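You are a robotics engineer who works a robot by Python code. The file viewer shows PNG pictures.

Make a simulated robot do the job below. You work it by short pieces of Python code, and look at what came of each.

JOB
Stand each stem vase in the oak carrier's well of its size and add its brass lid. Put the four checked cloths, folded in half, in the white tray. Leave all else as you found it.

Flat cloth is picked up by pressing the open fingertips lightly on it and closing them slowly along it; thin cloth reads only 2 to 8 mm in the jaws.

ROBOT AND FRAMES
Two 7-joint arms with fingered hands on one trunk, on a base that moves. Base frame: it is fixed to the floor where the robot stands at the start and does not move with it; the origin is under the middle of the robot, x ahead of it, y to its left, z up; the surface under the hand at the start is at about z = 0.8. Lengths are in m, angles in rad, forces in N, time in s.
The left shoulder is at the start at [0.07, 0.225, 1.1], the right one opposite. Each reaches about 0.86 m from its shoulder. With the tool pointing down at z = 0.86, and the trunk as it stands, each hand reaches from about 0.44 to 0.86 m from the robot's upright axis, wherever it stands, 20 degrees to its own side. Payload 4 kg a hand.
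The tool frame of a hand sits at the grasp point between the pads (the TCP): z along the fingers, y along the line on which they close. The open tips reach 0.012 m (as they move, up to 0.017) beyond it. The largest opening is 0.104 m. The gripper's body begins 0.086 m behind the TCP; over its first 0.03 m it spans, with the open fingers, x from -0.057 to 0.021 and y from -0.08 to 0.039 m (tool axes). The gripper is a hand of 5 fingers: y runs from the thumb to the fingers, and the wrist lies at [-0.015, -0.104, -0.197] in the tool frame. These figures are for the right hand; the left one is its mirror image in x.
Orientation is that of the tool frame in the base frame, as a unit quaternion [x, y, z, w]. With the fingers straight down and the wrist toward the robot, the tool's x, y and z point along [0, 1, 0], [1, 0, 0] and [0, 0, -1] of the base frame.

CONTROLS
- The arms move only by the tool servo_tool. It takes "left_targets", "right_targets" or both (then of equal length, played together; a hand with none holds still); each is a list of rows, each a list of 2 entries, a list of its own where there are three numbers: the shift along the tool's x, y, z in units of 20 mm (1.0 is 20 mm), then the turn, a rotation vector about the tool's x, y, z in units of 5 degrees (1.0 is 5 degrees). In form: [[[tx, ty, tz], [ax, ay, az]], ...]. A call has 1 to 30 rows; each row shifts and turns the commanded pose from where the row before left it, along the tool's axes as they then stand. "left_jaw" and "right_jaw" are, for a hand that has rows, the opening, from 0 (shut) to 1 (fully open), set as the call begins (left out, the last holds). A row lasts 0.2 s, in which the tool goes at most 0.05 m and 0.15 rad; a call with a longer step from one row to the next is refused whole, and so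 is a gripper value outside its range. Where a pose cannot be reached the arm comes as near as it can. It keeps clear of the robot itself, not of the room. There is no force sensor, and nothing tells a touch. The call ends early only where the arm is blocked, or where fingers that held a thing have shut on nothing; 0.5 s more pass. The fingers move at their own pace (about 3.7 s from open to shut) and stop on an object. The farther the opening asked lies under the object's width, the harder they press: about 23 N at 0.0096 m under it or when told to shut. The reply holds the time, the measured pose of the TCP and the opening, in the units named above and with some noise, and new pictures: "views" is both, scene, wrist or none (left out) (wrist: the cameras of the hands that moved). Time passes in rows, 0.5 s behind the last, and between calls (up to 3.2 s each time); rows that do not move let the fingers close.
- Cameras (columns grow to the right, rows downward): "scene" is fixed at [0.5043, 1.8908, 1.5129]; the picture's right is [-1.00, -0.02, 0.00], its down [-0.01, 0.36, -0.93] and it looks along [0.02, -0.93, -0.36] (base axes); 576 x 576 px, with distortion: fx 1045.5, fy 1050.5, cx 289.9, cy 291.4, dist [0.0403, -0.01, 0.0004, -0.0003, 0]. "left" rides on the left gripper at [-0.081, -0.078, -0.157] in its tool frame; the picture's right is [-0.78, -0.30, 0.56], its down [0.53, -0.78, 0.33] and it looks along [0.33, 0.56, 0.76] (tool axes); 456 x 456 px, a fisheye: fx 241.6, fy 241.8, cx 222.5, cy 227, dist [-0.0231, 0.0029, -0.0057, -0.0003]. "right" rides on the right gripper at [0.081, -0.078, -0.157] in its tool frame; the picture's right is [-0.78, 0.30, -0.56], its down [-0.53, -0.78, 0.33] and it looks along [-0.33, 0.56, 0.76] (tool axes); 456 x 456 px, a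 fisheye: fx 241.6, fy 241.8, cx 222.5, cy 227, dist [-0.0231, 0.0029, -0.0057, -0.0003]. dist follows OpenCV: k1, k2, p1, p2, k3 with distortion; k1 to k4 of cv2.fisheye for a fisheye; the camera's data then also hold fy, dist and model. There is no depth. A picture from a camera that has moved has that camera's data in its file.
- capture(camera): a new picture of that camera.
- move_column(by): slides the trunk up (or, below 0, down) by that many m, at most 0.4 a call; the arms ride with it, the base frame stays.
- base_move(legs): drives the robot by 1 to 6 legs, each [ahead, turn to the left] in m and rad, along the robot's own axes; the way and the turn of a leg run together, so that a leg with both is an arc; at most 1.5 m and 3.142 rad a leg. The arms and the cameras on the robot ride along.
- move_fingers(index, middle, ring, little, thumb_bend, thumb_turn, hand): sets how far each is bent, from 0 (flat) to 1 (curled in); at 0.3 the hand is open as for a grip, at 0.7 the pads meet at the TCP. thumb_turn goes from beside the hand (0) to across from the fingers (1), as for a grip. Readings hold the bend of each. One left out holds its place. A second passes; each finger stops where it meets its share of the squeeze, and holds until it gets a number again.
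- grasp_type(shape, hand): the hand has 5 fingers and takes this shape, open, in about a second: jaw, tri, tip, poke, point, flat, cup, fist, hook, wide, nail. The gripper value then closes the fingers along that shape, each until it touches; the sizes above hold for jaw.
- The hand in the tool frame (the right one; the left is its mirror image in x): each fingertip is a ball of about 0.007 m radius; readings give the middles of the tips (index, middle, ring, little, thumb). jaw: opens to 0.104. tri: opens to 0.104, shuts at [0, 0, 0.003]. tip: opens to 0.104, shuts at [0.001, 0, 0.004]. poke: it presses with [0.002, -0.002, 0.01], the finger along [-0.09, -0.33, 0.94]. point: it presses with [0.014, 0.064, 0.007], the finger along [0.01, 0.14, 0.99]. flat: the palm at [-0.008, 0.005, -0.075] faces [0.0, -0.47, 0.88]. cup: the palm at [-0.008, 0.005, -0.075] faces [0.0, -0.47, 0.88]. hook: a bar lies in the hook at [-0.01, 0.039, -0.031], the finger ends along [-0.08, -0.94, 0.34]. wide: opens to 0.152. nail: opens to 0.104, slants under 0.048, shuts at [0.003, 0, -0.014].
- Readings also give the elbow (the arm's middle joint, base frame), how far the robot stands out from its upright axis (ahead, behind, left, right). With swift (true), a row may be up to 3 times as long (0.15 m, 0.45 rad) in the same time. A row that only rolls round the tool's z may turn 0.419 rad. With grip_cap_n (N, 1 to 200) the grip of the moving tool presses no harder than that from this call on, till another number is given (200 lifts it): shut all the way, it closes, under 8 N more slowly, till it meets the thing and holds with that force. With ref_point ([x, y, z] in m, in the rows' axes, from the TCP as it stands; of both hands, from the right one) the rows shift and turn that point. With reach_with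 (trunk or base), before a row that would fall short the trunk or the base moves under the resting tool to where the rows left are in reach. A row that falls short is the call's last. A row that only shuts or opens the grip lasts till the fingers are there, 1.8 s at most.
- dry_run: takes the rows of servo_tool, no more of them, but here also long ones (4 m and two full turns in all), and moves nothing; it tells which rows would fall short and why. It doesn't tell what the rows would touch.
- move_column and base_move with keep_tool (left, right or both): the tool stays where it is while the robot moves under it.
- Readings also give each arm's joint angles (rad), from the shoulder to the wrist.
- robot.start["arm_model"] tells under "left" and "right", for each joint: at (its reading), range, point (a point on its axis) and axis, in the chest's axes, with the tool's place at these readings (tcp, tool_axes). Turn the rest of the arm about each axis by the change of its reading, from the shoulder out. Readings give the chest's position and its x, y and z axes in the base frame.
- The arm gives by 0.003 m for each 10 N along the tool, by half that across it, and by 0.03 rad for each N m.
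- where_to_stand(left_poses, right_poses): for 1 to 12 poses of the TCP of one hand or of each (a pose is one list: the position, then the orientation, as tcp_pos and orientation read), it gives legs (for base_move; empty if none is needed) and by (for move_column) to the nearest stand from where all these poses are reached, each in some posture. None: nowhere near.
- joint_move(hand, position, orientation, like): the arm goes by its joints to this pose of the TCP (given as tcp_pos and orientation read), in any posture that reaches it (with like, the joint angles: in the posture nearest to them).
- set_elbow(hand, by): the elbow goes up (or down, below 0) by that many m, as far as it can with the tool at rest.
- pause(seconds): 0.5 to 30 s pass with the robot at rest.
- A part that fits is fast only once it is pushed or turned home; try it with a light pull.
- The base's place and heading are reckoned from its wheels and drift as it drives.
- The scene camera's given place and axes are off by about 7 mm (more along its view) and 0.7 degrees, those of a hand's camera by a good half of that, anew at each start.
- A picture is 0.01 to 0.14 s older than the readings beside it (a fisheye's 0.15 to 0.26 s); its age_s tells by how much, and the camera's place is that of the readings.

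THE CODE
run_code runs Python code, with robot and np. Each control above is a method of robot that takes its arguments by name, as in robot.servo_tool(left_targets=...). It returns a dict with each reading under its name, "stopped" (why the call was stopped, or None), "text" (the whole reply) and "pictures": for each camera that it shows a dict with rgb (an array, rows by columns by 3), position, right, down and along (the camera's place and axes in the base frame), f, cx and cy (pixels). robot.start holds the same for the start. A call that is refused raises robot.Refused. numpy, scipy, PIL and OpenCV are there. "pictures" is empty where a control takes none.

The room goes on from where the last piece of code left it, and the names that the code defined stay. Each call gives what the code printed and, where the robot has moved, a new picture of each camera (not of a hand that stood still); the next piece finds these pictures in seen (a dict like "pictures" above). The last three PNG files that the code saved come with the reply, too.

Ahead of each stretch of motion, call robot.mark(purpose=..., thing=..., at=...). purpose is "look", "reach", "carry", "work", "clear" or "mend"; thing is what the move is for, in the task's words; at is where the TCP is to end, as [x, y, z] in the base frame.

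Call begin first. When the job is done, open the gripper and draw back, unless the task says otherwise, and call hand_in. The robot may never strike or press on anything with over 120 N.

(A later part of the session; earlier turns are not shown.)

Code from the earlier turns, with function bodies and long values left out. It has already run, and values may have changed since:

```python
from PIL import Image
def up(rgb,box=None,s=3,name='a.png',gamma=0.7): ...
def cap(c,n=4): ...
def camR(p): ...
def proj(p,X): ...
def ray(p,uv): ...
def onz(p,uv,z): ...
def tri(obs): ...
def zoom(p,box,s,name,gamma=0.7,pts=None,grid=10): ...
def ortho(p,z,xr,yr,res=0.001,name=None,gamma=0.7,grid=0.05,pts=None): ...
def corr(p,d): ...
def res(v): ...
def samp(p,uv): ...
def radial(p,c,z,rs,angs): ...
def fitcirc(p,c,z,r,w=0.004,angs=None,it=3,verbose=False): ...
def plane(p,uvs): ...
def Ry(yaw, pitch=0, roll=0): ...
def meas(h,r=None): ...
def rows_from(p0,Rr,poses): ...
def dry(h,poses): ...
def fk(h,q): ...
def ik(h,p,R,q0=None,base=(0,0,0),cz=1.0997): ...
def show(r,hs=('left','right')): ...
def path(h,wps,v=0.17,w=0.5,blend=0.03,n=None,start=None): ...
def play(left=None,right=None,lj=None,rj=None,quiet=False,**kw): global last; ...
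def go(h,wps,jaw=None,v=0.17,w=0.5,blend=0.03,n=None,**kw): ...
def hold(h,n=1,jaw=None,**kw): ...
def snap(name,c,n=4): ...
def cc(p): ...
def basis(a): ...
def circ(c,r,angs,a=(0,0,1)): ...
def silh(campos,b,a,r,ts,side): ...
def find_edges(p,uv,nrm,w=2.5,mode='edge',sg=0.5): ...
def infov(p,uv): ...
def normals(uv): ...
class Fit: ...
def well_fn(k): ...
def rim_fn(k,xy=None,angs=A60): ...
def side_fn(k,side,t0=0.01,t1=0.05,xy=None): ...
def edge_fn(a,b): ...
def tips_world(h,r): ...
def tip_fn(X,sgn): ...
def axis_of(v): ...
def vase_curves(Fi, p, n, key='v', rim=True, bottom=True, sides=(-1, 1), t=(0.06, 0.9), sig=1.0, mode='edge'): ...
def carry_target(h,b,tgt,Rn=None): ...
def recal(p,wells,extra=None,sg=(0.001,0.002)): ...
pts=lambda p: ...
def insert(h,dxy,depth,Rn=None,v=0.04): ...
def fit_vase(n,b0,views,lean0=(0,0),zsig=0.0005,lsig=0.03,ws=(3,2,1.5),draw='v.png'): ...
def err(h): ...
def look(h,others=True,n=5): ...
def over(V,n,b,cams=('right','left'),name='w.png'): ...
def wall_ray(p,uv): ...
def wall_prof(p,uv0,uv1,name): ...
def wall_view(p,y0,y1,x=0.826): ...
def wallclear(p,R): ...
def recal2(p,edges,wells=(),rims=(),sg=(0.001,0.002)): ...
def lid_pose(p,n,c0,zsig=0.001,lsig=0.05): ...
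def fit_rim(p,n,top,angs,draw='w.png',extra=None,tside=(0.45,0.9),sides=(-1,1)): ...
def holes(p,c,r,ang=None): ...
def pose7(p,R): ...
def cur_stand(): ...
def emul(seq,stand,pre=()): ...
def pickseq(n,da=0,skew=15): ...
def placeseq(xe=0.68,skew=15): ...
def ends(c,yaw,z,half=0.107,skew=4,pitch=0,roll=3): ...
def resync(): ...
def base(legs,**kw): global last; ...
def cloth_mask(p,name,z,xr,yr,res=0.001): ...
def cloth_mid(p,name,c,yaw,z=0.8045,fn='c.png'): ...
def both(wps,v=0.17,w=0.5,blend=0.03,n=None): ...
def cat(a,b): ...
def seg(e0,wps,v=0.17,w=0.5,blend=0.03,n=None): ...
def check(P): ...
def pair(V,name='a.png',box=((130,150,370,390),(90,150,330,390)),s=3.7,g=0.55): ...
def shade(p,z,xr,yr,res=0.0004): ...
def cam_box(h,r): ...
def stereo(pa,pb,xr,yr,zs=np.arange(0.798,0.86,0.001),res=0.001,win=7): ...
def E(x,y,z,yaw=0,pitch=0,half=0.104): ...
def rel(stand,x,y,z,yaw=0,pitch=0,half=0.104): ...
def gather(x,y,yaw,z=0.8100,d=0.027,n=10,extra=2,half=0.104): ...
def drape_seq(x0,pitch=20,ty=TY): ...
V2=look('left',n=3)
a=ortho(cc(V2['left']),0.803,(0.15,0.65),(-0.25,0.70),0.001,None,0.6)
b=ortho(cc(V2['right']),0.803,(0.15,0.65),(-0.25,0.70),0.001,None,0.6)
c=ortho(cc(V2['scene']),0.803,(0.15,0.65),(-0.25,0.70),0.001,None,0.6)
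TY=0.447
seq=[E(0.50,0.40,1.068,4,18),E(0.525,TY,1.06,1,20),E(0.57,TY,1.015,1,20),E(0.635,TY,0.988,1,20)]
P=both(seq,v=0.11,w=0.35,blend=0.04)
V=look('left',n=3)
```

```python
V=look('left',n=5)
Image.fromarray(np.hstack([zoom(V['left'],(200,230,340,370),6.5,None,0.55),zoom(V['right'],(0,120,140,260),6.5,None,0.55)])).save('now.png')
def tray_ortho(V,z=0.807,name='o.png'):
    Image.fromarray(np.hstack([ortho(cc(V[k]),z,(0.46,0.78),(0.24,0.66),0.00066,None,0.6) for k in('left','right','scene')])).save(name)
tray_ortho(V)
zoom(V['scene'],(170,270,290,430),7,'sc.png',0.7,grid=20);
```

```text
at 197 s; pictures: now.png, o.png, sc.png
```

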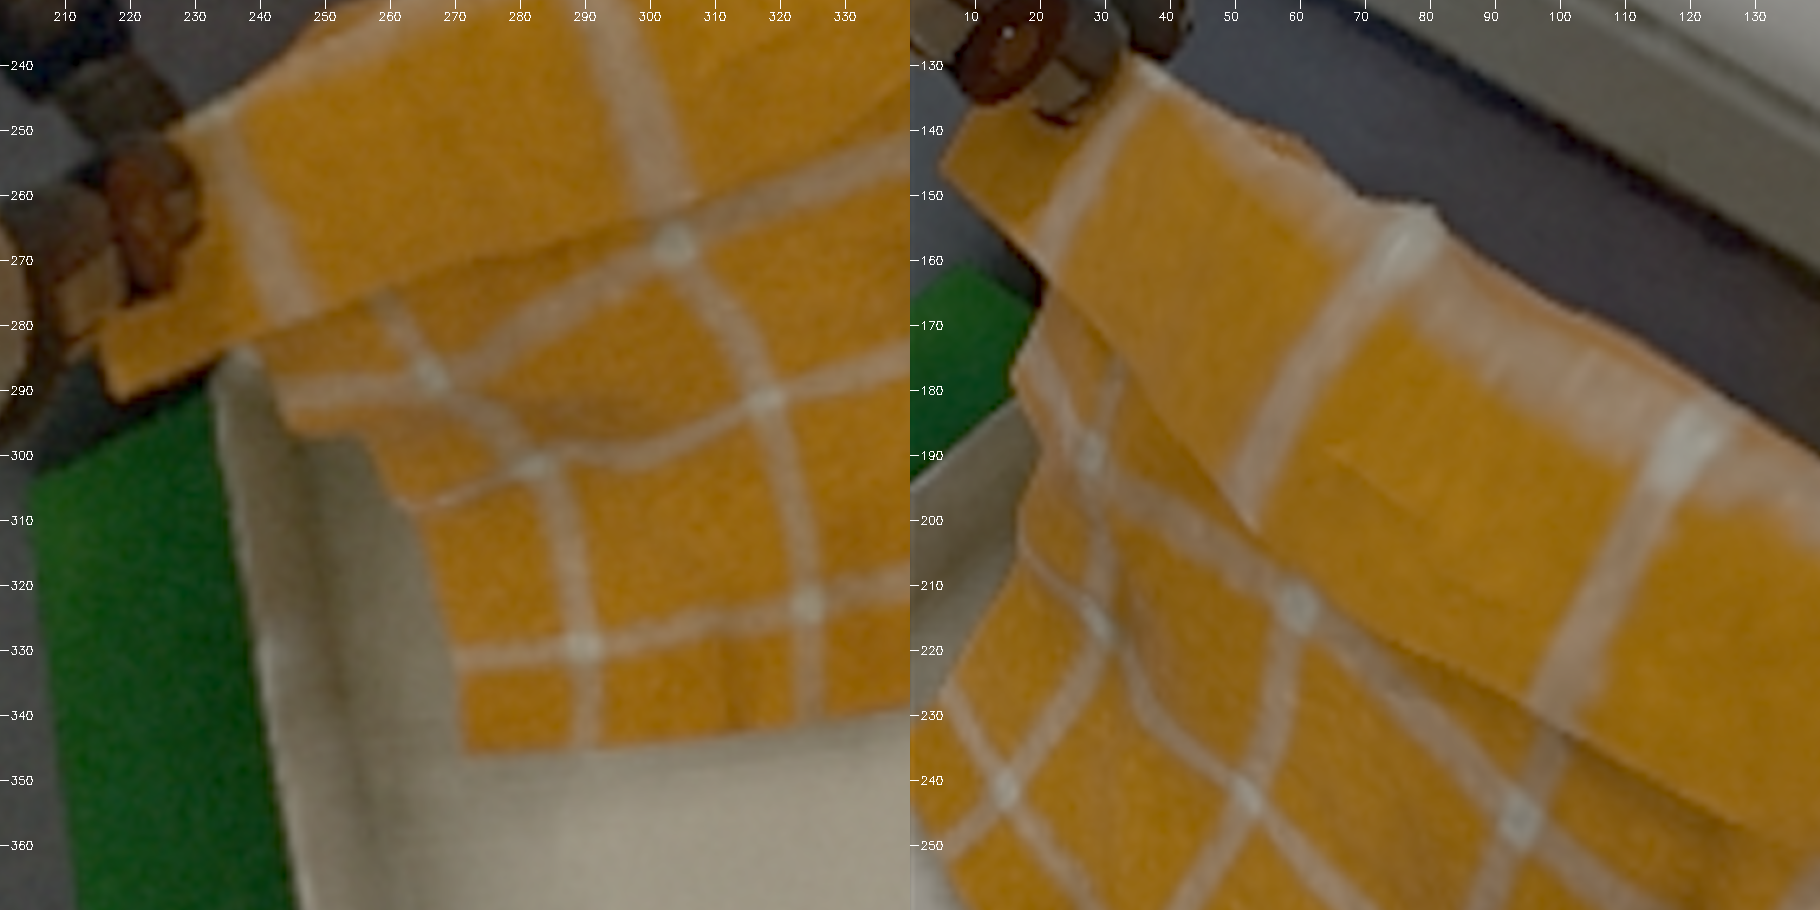

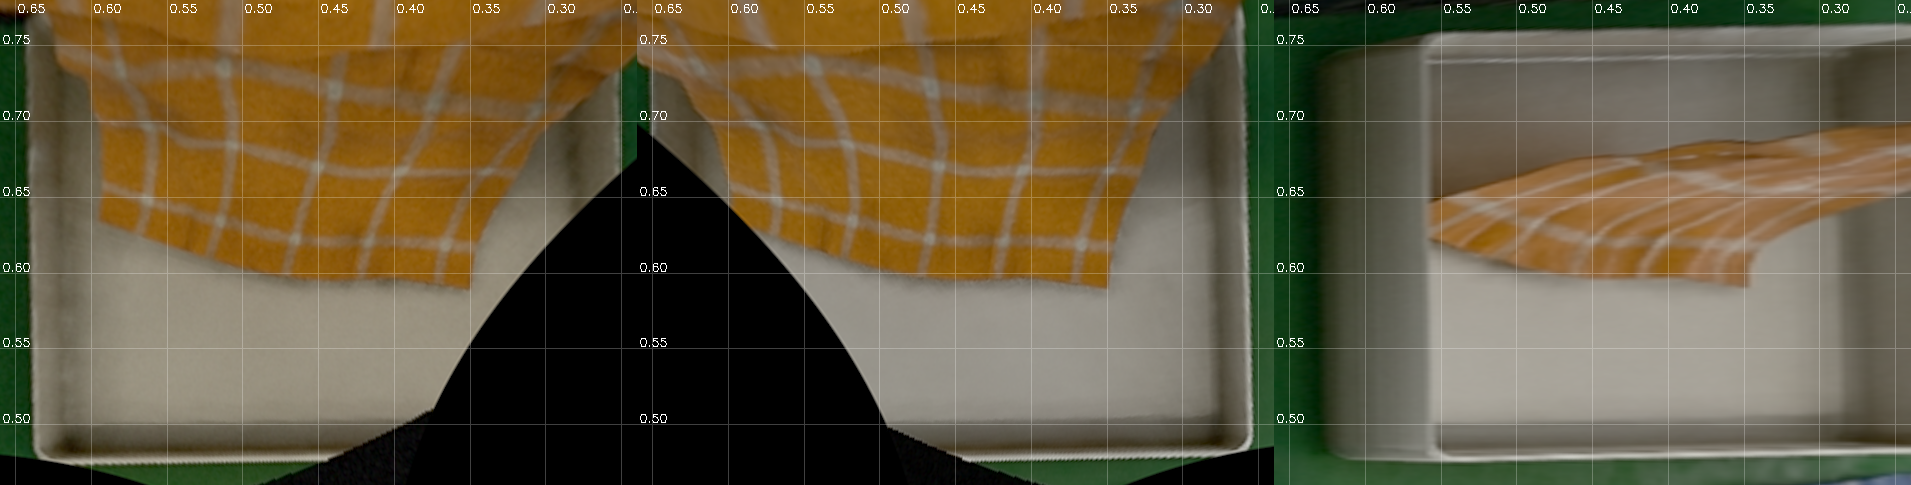

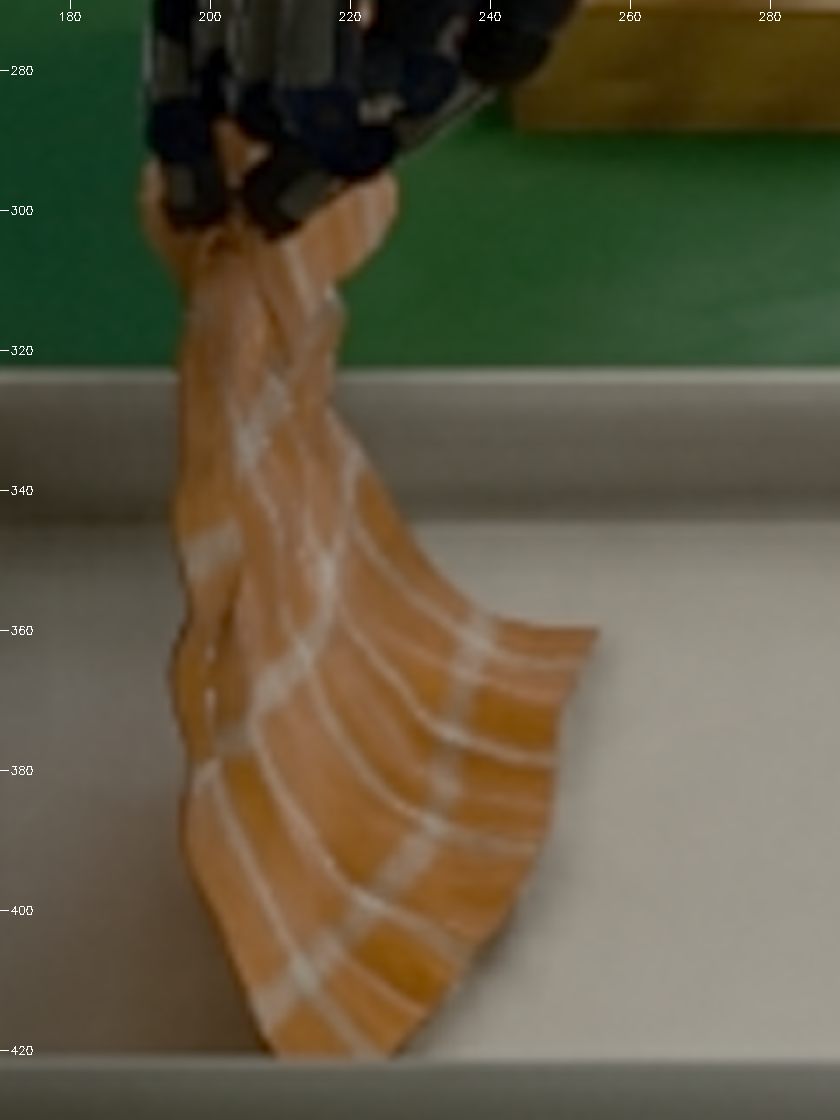

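```python
def E2(l,r,pitch=20,roll=4):
    l=np.array(l,float);r=np.array(r,float);yaw=np.degrees(np.arctan2(-(l[0]-r[0]),l[1]-r[1]))
    return {'left':(l,Ry(yaw,pitch,-roll)),'right':(r,Ry(yaw,pitch,roll))}
def E3(l,r,yaw=1,pitch=20,roll=4):
    return {'left':(np.array(l,float),Ry(yaw,pitch,-roll)),'right':(np.array(r,float),Ry(yaw,pitch,roll))}
seq=[E3((0.588,0.548,0.998),(0.635,0.344,0.988)),E3((0.605,0.55,0.965),(0.645,0.345,0.975)),E3((0.645,0.555,0.93),(0.662,0.347,0.95))]
P=both(seq,v=0.07,blend=0.015);print(len(P['left']))
if check(P): play(**P)
V=look('left',n=3);tray_ortho(V)
zoom(V['scene'],(130,240,330,450),5,'sc.png',0.7,grid=20);
```

```text
12
t 199.8 stopped None chest [0.0545, 0.0228, 1.0987]
left tcp [0.6464 0.5558 0.9286] err mm [ 1.4  0.8 -1.4] rot err deg [-0.21 -0.09  0.  ] gap 0.0141 bend [0.58, 1.0, 1.0, 1.0, 0.72, 1.0]
   tips [[-0.0024, 0.0222, 0.0038], [0.0094, -0.002, -0.0591], [0.0253, -0.0039, -0.0642], [0.0372, -0.0062, -0.0715], [-0.003, 0.0083, -0.0019]] elbow [0.172, 0.553, 1.102]
right tcp [0.6637 0.3481 0.9484] err mm [ 1.7  1.1 -1.6] rot err deg [-0.14 -0.17 -0.01] gap 0.0137 bend [0.66, 1.0, 1.0, 1.0, 0.74, 1.0]
   tips [[0.002, 0.0137, 0.003], [-0.0077, -0.0018, -0.0589], [-0.0253, -0.0048, -0.0655], [-0.0375, -0.0059, -0.0701], [0.0009, 0.0003, -0.0004]] elbow [0.499, 0.007, 1.122]
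at 200 s; pictures: scene, right, left, o.png, sc.png
```

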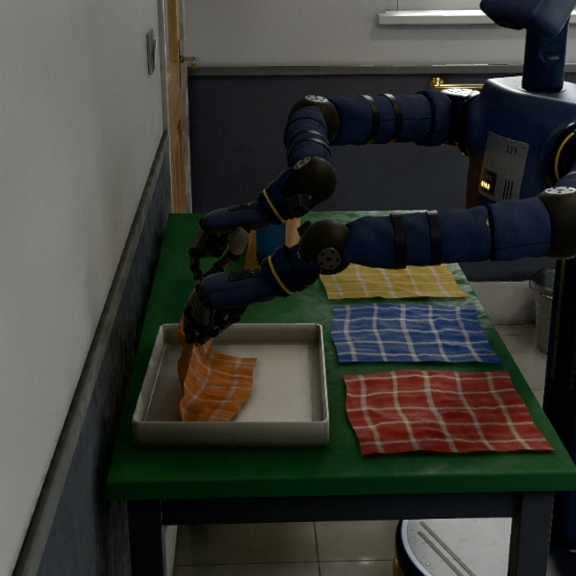

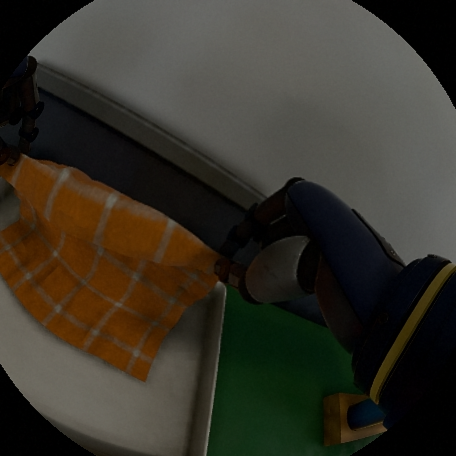

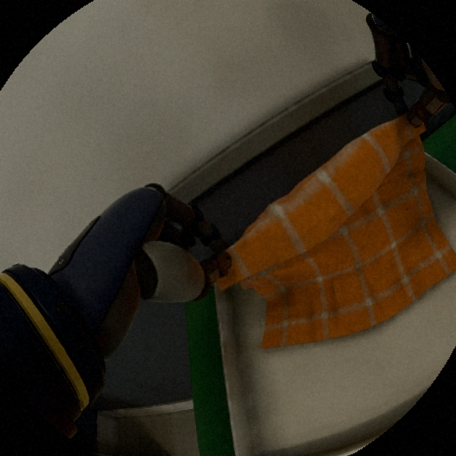

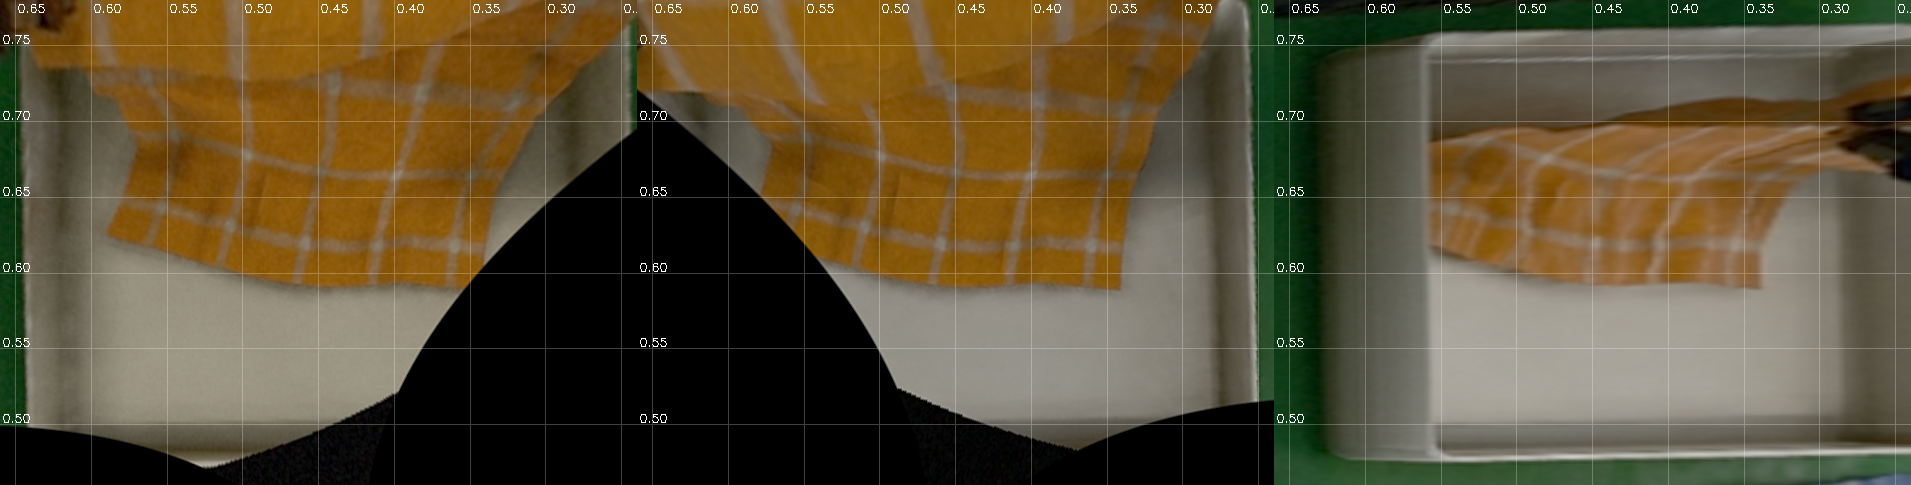

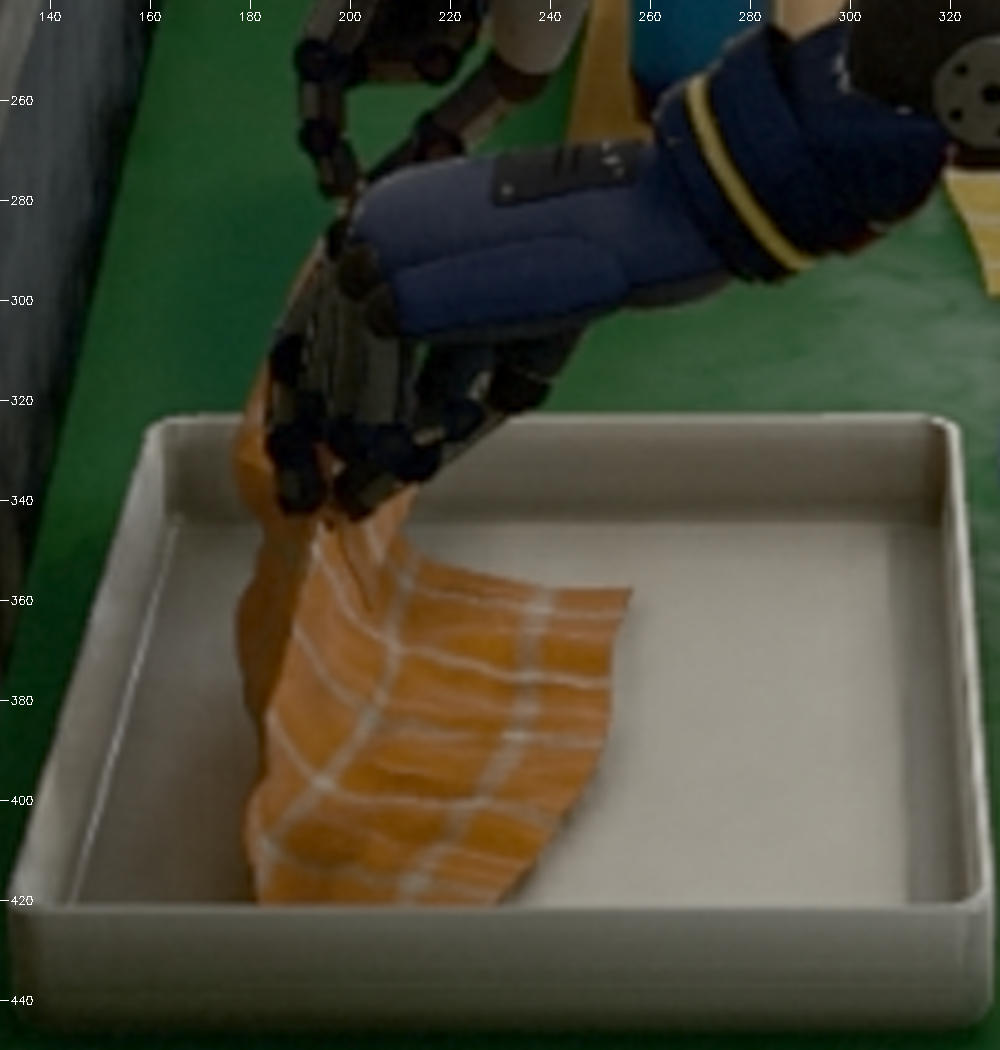

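```python
V=look('left',n=5)
Image.fromarray(np.hstack([zoom(V['left'],(200,90,456,360),3.7,None,0.5,grid=20),zoom(V['right'],(0,120,256,390),3.7,None,0.5,grid=20)])).save('now.png')
```

```text
at 200 s; pictures: now.png
```

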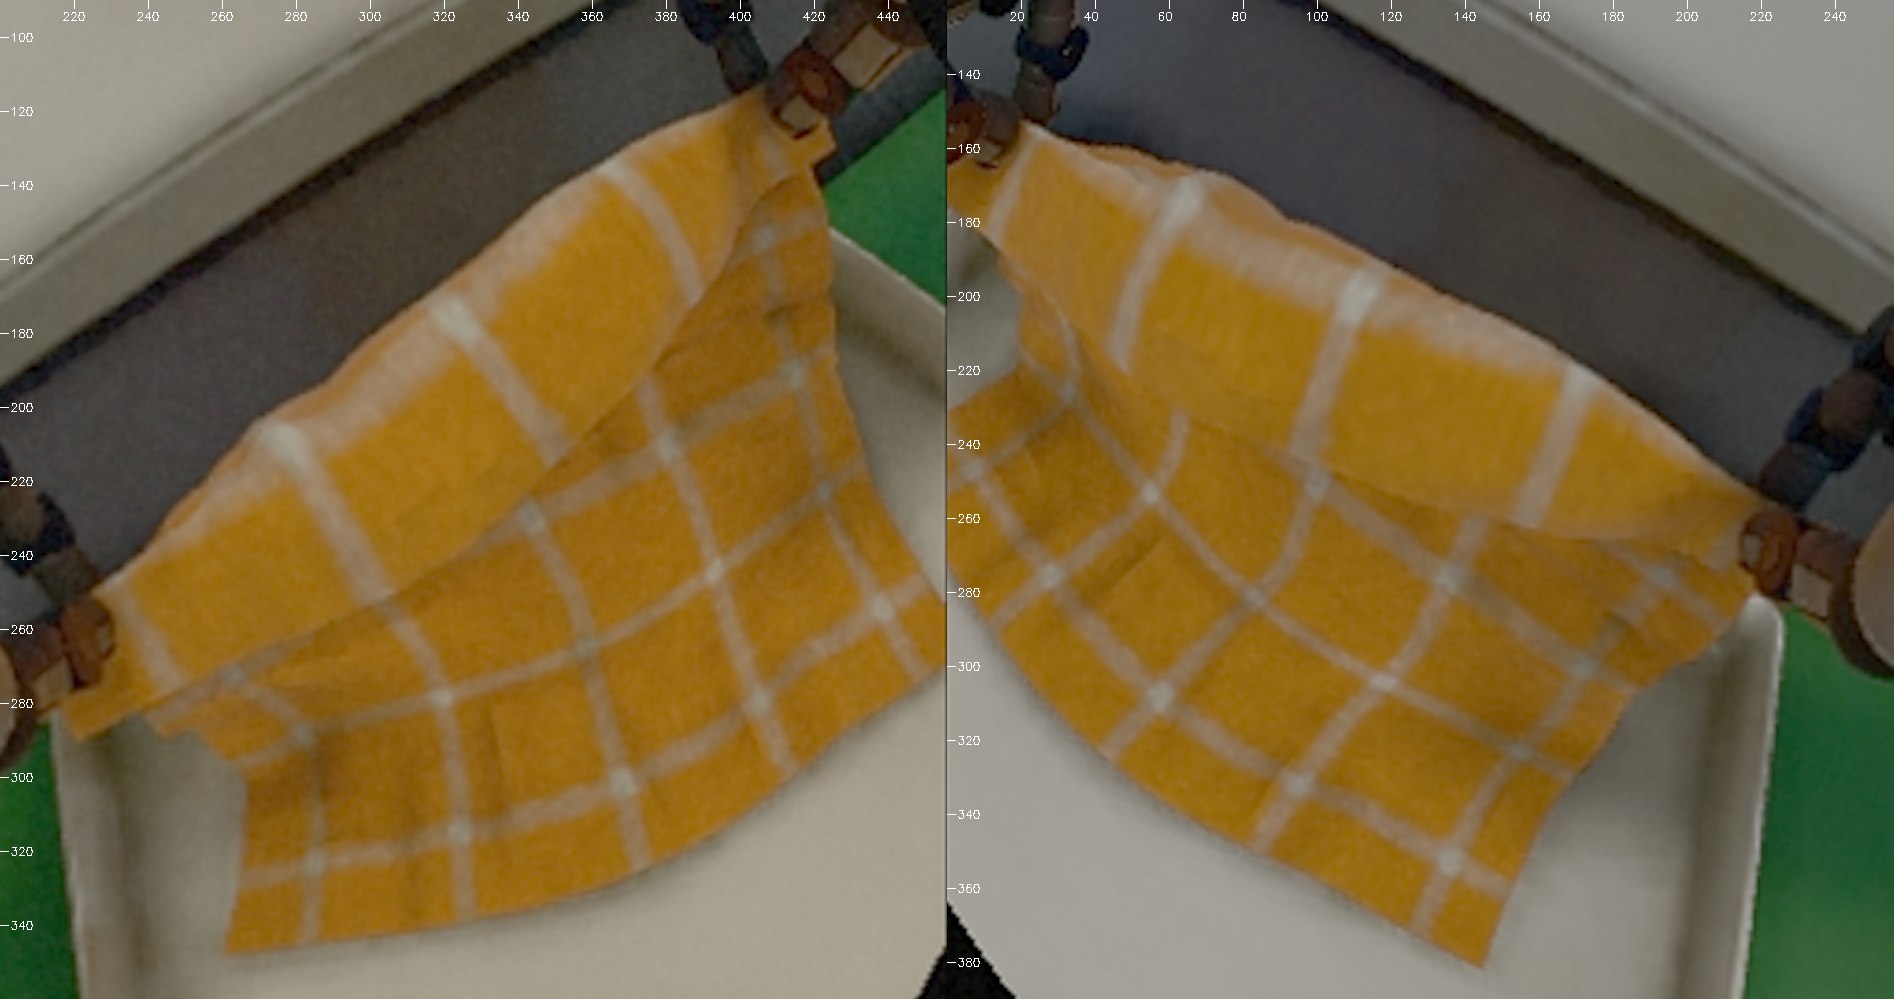

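```python
cl,cr=cc(V['left']),cc(V['right'])
pts={'edge1':((246,276),(12,183)),'edge2':((302,252),(47,219)),'edge3':((352,213),(96,244)),'edge4':((388,169),(157,261)),
's1_1':((234,248),(23,156)),'s1_2':((277,209),(64,174)),'s1_3':((323,175),(111,200)),'s1_4':((367,135),(171,223)),
's3_2':((302,255),(62,232)),'s3_3':((343,229),(100,250)),'s3_4':((380,210),(136,277)),'s3_5':((415,190),(173,300)),
's4_1':((282,288),(32,226)),'s4_2':((320,278),(55,253)),'s4_3':((358,265),(83,281)),'s4_4':((393,245),(118,304)),'s4_5':((423,222),(155,323)),
's5_1':((285,323),(8,247)),'s5_2':((324,315),(28,275)),'s5_3':((368,301),(58,308)),'s5_4':((406,280),(95,332)),'s5_5':((438,254),(136,353))}
for k,(a,b) in pts.items():
    X,e=tri([(cl,a),(cr,b)]);print(k,X,e)
```

```text
edge1 [0.6491 0.5468 0.9078] [array([-0.5, -0.5]), array([-0.2,  0.6])]
edge2 [0.6465 0.4953 0.9029] [array([0.1, 0.1]), array([ 0. , -0.1])]
edge3 [0.6473 0.4443 0.912 ] [array([-0.3, -0.2]), array([-0.1,  0.3])]
edge4 [0.6608 0.3938 0.9181] [array([-0.1, -0.1]), array([-0. ,  0.2])]
s1_1 [0.654  0.5388 0.9387] [array([-1.1, -1.1]), array([-0.4,  1.5])]
s1_2 [0.6614 0.4949 0.9433] [array([-0.4, -0.4]), array([-0.1,  0.5])]
s1_3 [0.6668 0.4504 0.9436] [array([-0., -0.]), array([-0.,  0.])]
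s1_4 [0.6697 0.4012 0.9529] [array([-0.8, -0.7]), array([-0.3,  1.1])]
s3_2 [0.6893 0.4999 0.843 ] [array([2.6, 2. ]), array([ 0.4, -3.3])]
s3_3 [0.6885 0.4474 0.8516] [array([0.3, 0.2]), array([ 0.1, -0.3])]
s3_4 [0.6864 0.3979 0.8467] [array([0.5, 0.5]), array([ 0.1, -0.7])]
s3_5 [0.6761 0.3511 0.8549] [array([-0.3, -0.2]), array([-0.1,  0.4])]
s4_1 [0.6788 0.5405 0.8243] [array([0.2, 0.2]), array([ 0.1, -0.2])]
s4_2 [0.6705 0.4957 0.819 ] [array([-0.1, -0.2]), array([-0. ,  0.2])]
s4_3 [0.6637 0.4496 0.8127] [array([-0.1, -0.1]), array([-0. ,  0.2])]
s4_4 [0.6619 0.4006 0.8112] [array([-0.2, -0.2]), array([-0.1,  0.4])]
s4_5 [0.6603 0.3521 0.8158] [array([-0.1, -0.1]), array([-0. ,  0.1])]
s5_1 [0.6418 0.5529 0.81  ] [array([0.1, 0.1]), array([ 0. , -0.2])]
s5_2 [0.6285 0.508  0.8134] [array([-0.1, -0.2]), array([-0. ,  0.2])]
s5_3 [0.6187 0.459  0.8105] [array([0.2, 0.2]), array([ 0. , -0.2])]
s5_4 [0.6171 0.4109 0.8079] [array([-0.3, -0.4]), array([-0.1,  0.5])]
s5_5 [0.618  0.3603 0.8074] [array([0.2, 0.2]), array([ 0. , -0.4])]
at 200 s; pictures: none, as the robot has not moved
```

```python
robot.mark(purpose='work',thing='orange checked cloth',at=[0.622,0.563,0.852])
for pt in (-10,-5,0,5):
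    seq=[E3((0.69,0.553,0.882),(0.70,0.346,0.895),-1,18),E3((0.665,0.558,0.872),(0.655,0.35,0.875),-2,(18+pt)/2),E3((0.622,0.562,0.852),(0.598,0.355,0.852),-4,pt)]
    P=both(seq,v=0.08,w=0.35,blend=0.012);ok=check(P);print(pt,ok,len(P['left']))
    if ok: break
```

```text
-10 True 14
at 200 s; pictures: scene
```

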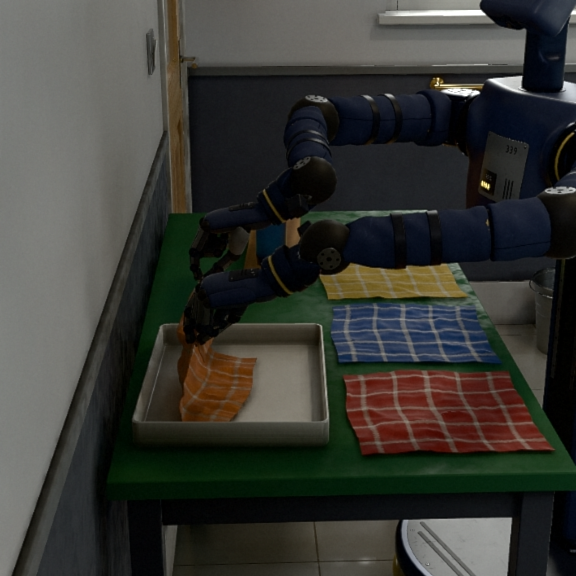

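```python
play(**P)
V=look('left',n=5)
Image.fromarray(np.hstack([zoom(V['left'],(170,70,456,360),3.3,None,0.5,grid=20),zoom(V['right'],(0,70,286,360),3.3,None,0.5,grid=20)])).save('now.png')
zoom(V['scene'],(130,240,330,450),5,'sc.png',0.6,grid=20);
```

```text
t 203.1 stopped None chest [0.0549, 0.0225, 1.0981]
left tcp [0.6229 0.5627 0.8509] err mm [ 0.9  0.7 -1.1] rot err deg [-0.17  0.18 -0.  ] gap 0.0141 bend [0.58, 1.0, 1.0, 1.0, 0.72, 1.0]
   tips [[-0.0024, 0.0222, 0.0038], [0.0094, -0.002, -0.0591], [0.0253, -0.0039, -0.0642], [0.0372, -0.0062, -0.0715], [-0.003, 0.0083, -0.0019]] elbow [0.27, 0.478, 1.087]
right tcp [0.6    0.3554 0.8507] err mm [ 2.   0.4 -1.3] rot err deg [-0.19  0.14  0.06] gap 0.0137 bend [0.66, 1.0, 1.0, 1.0, 0.74, 1.0]
   tips [[0.002, 0.0137, 0.003], [-0.0077, -0.0018, -0.0589], [-0.0253, -0.0048, -0.0655], [-0.0375, -0.0059, -0.0701], [0.0009, 0.0003, -0.0004]] elbow [0.488, 0.024, 1.067]
at 203 s; pictures: scene, right, left, now.png, sc.png
```

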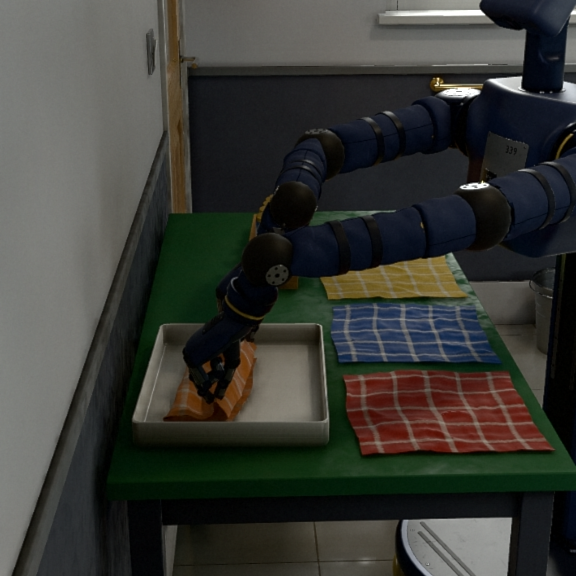

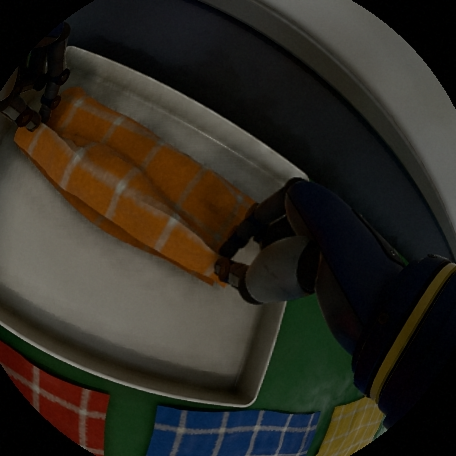

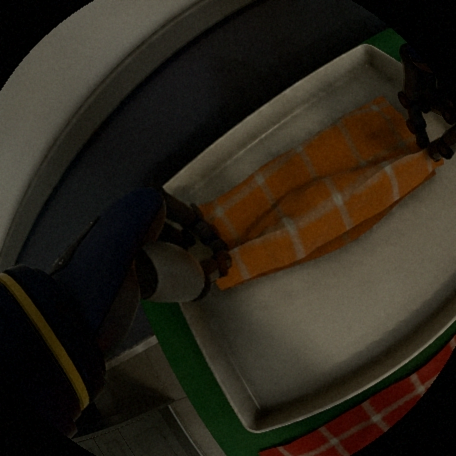

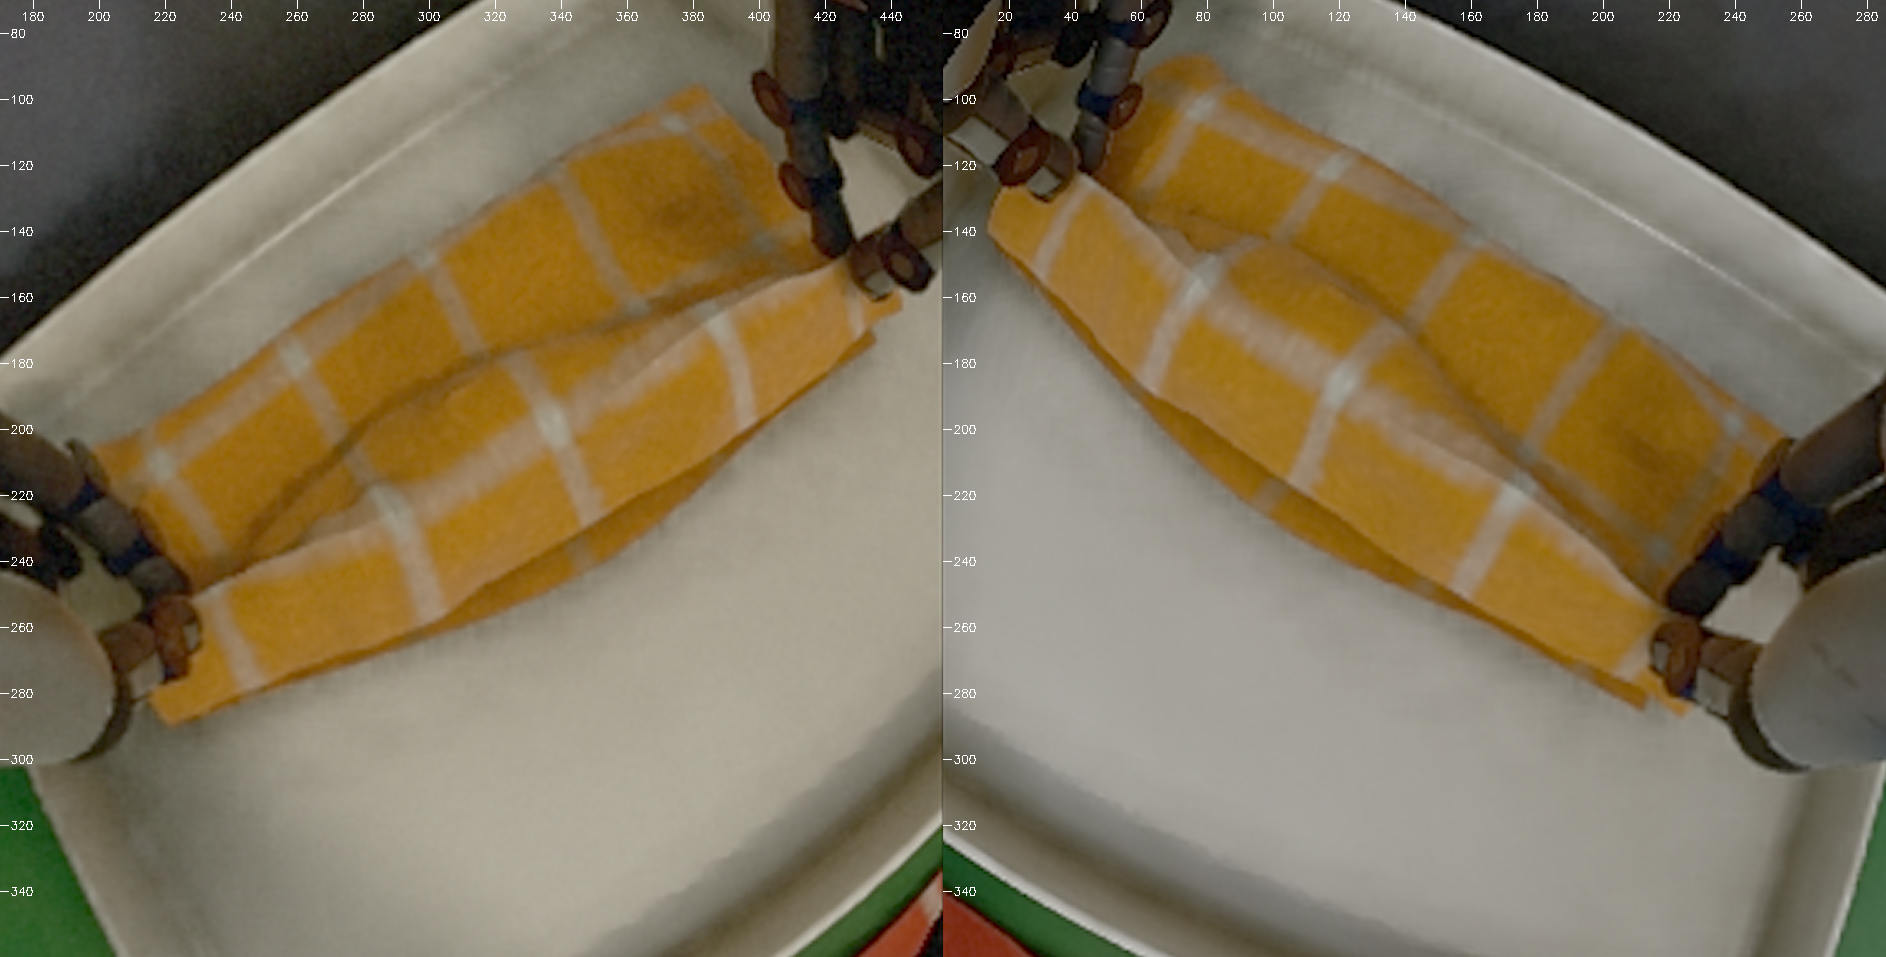

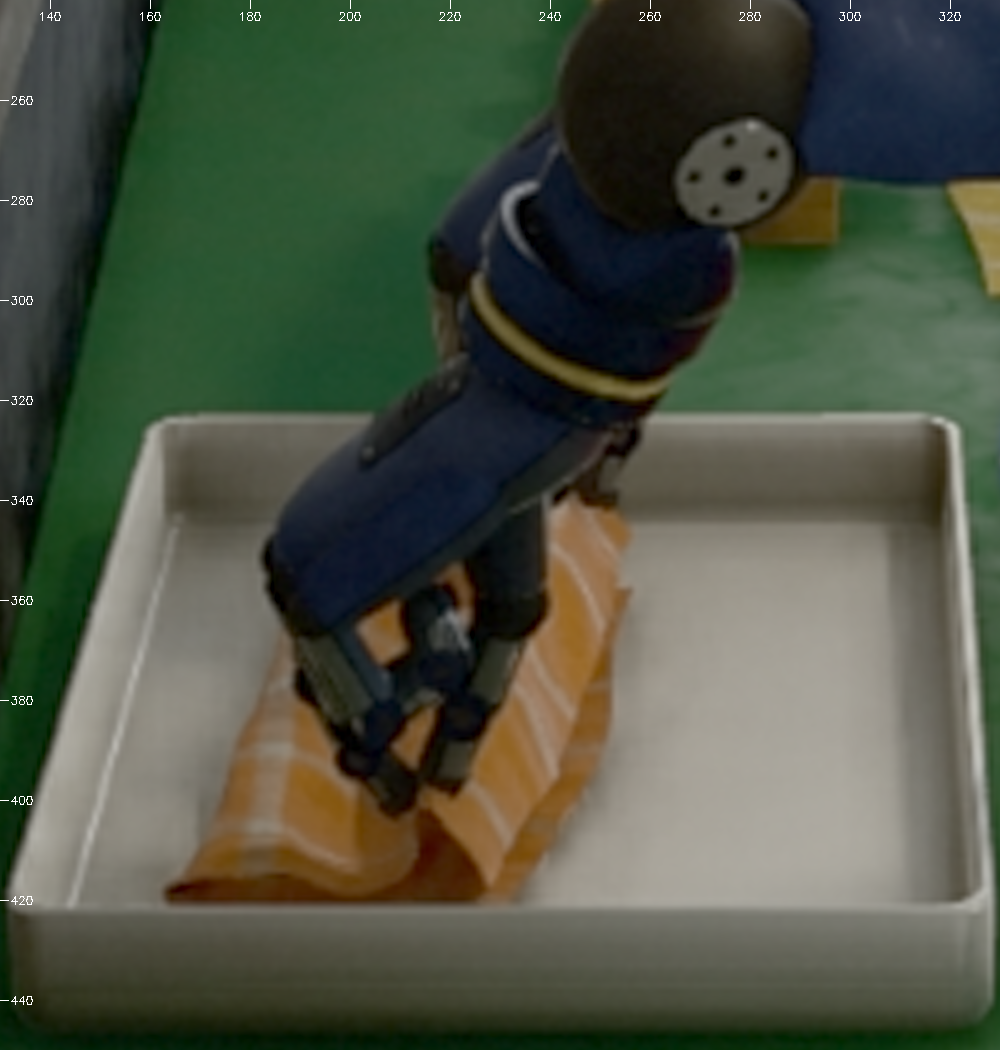

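```python
cl,cr=cc(V['left']),cc(V['right'])
def tp(pts):
    cl,cr=cc(V['left']),cc(V['right'])
    for k,(a,b) in pts.items():
        X,e=tri([(cl,a),(cr,b)]);print(k,X,e)
tp({'cornerL':((221,289),(14,140)),'edge1':((246,279),(29,153)),'edge2':((301,257),(63,189)),'edge3':((350,227),(108,216)),'edge4':((396,200),(157,249)),'cornerR':((443,162),(225,286)),
's1_2':((290,222),(78,156)),'s1_3':((338,200),(121,187)),'s1_4':((388,166),(174,220)),
's2_5':((400,143),(217,236)),'s2_4':((362,164),(177,207)),
's3_1':((219,211),(80,102)),'s3_2':((258,178),(121,120)),'s3_3':((299,149),(159,143)),'s3_4':((339,123),(203,168)),'s3_5':((375,107),(241,199)),
'hem3':((346,245),(95,224)),'hemR':((435,173),(212,284))})
tray_ortho(V,0.812)
```

```text
cornerL [0.6175 0.5849 0.8229] [array([-0. , -0.1]), array([-0.1,  0.1])]
edge1 [0.6142 0.5593 0.8212] [array([-0.2, -0.7]), array([-0.5,  0.5])]
edge2 [0.6044 0.5079 0.8139] [array([0.1, 0.2]), array([ 0.1, -0.2])]
edge3 [0.6012 0.4571 0.818 ] [array([-0.2, -0.8]), array([-0.5,  0.6])]
edge4 [0.5949 0.4061 0.8181] [array([-0.4, -1.2]), array([-0.8,  0.9])]
cornerR [0.5902 0.3356 0.822 ] [array([-0.2, -0.6]), array([-0.4,  0.5])]
s1_2 [0.6239 0.4988 0.8521] [array([0.4, 1.1]), array([ 0.8, -0.9])]
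s1_3 [0.6207 0.4565 0.842 ] [array([-0.4, -1.1]), array([-0.8,  0.8])]
s1_4 [0.6143 0.4074 0.8522] [array([-0.1, -0.2]), array([-0.2,  0.2])]
s2_5 [0.6345 0.357  0.8135] [array([-0. , -0.1]), array([-0.1,  0.1])]
s2_4 [0.6457 0.4034 0.8026] [array([-0.2, -0.5]), array([-0.3,  0.4])]
s3_1 [0.6865 0.5499 0.8231] [array([-0.4, -1.2]), array([-0.9,  0.8])]
s3_2 [0.6937 0.4996 0.8171] [array([-0.4, -0.9]), array([-0.7,  0.7])]
s3_3 [0.6872 0.4504 0.8248] [array([0.1, 0.3]), array([ 0.2, -0.3])]
s3_4 [0.6838 0.4007 0.8286] [array([-0.1, -0.4]), array([-0.3,  0.3])]
s3_5 [0.6792 0.3501 0.8222] [array([-0.2, -0.6]), array([-0.4,  0.4])]
hem3 [0.5926 0.4668 0.8013] [array([-0.3, -1. ]), array([-0.7,  0.7])]
hemR [0.5899 0.3414 0.8047] [array([-0.3, -0.7]), array([-0.5,  0.6])]
at 203 s; pictures: o.png
```

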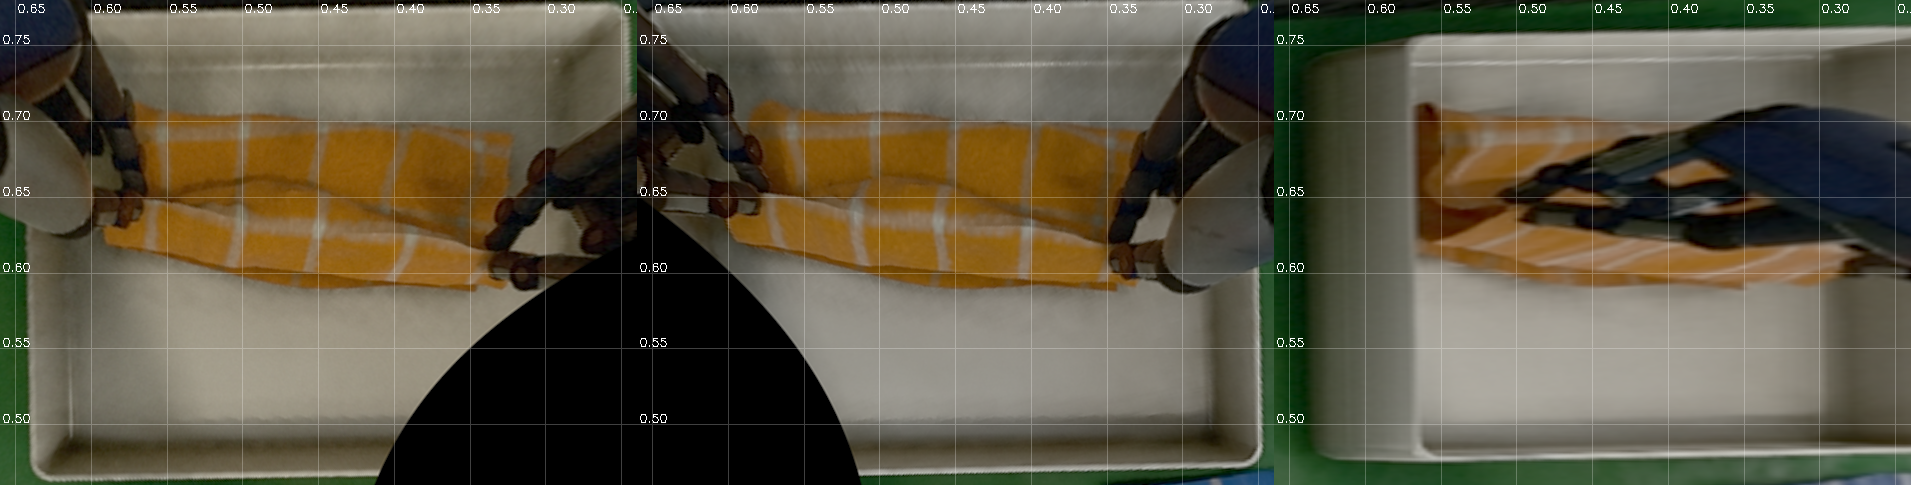

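```python
robot.mark(purpose='work',thing='orange checked cloth',at=[0.642,0.562,0.821])
seq=[E3((0.623,0.563,0.838),(0.600,0.357,0.838),-4,-6),E3((0.642,0.562,0.821),(0.617,0.356,0.821),-4,10)]
P=both(seq,v=0.04,w=0.3,blend=0.008);print(len(P['left']))
if check(P): play(**P)
def views():
    global V
    V=look('left',n=5)
    Image.fromarray(np.hstack([zoom(V['left'],(170,70,456,360),3.3,None,0.5,grid=20),zoom(V['right'],(0,70,286,360),3.3,None,0.5,grid=20)])).save('now.png')
    zoom(V['scene'],(130,270,340,450),5,'sc.png',0.6,grid=20);tray_ortho(V,0.812)
views()
```

```text
9
t 205.3 stopped None chest [0.0543, 0.0227, 1.0991]
left tcp [0.6426 0.563  0.8208] err mm [ 0.6  1.  -0.2] rot err deg [ 0.03 -0.13  0.04] gap 0.0141 bend [0.58, 1.0, 1.0, 1.0, 0.72, 1.0]
   tips [[-0.0024, 0.0222, 0.0038], [0.0094, -0.002, -0.0591], [0.0253, -0.0039, -0.0642], [0.0372, -0.0062, -0.0715], [-0.003, 0.0083, -0.0019]] elbow [0.212, 0.525, 1.051]
right tcp [0.6175 0.3568 0.82  ] err mm [ 0.5  0.8 -1. ] rot err deg [ 0.1   0.06 -0.  ] gap 0.0137 bend [0.66, 1.0, 1.0, 1.0, 0.74, 1.0]
   tips [[0.002, 0.0137, 0.003], [-0.0077, -0.0018, -0.0589], [-0.0253, -0.0048, -0.0655], [-0.0375, -0.0059, -0.0701], [0.0009, 0.0003, -0.0004]] elbow [0.478, 0.029, 1.031]
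at 205 s; pictures: scene, right, left, now.png, sc.png, o.png
```

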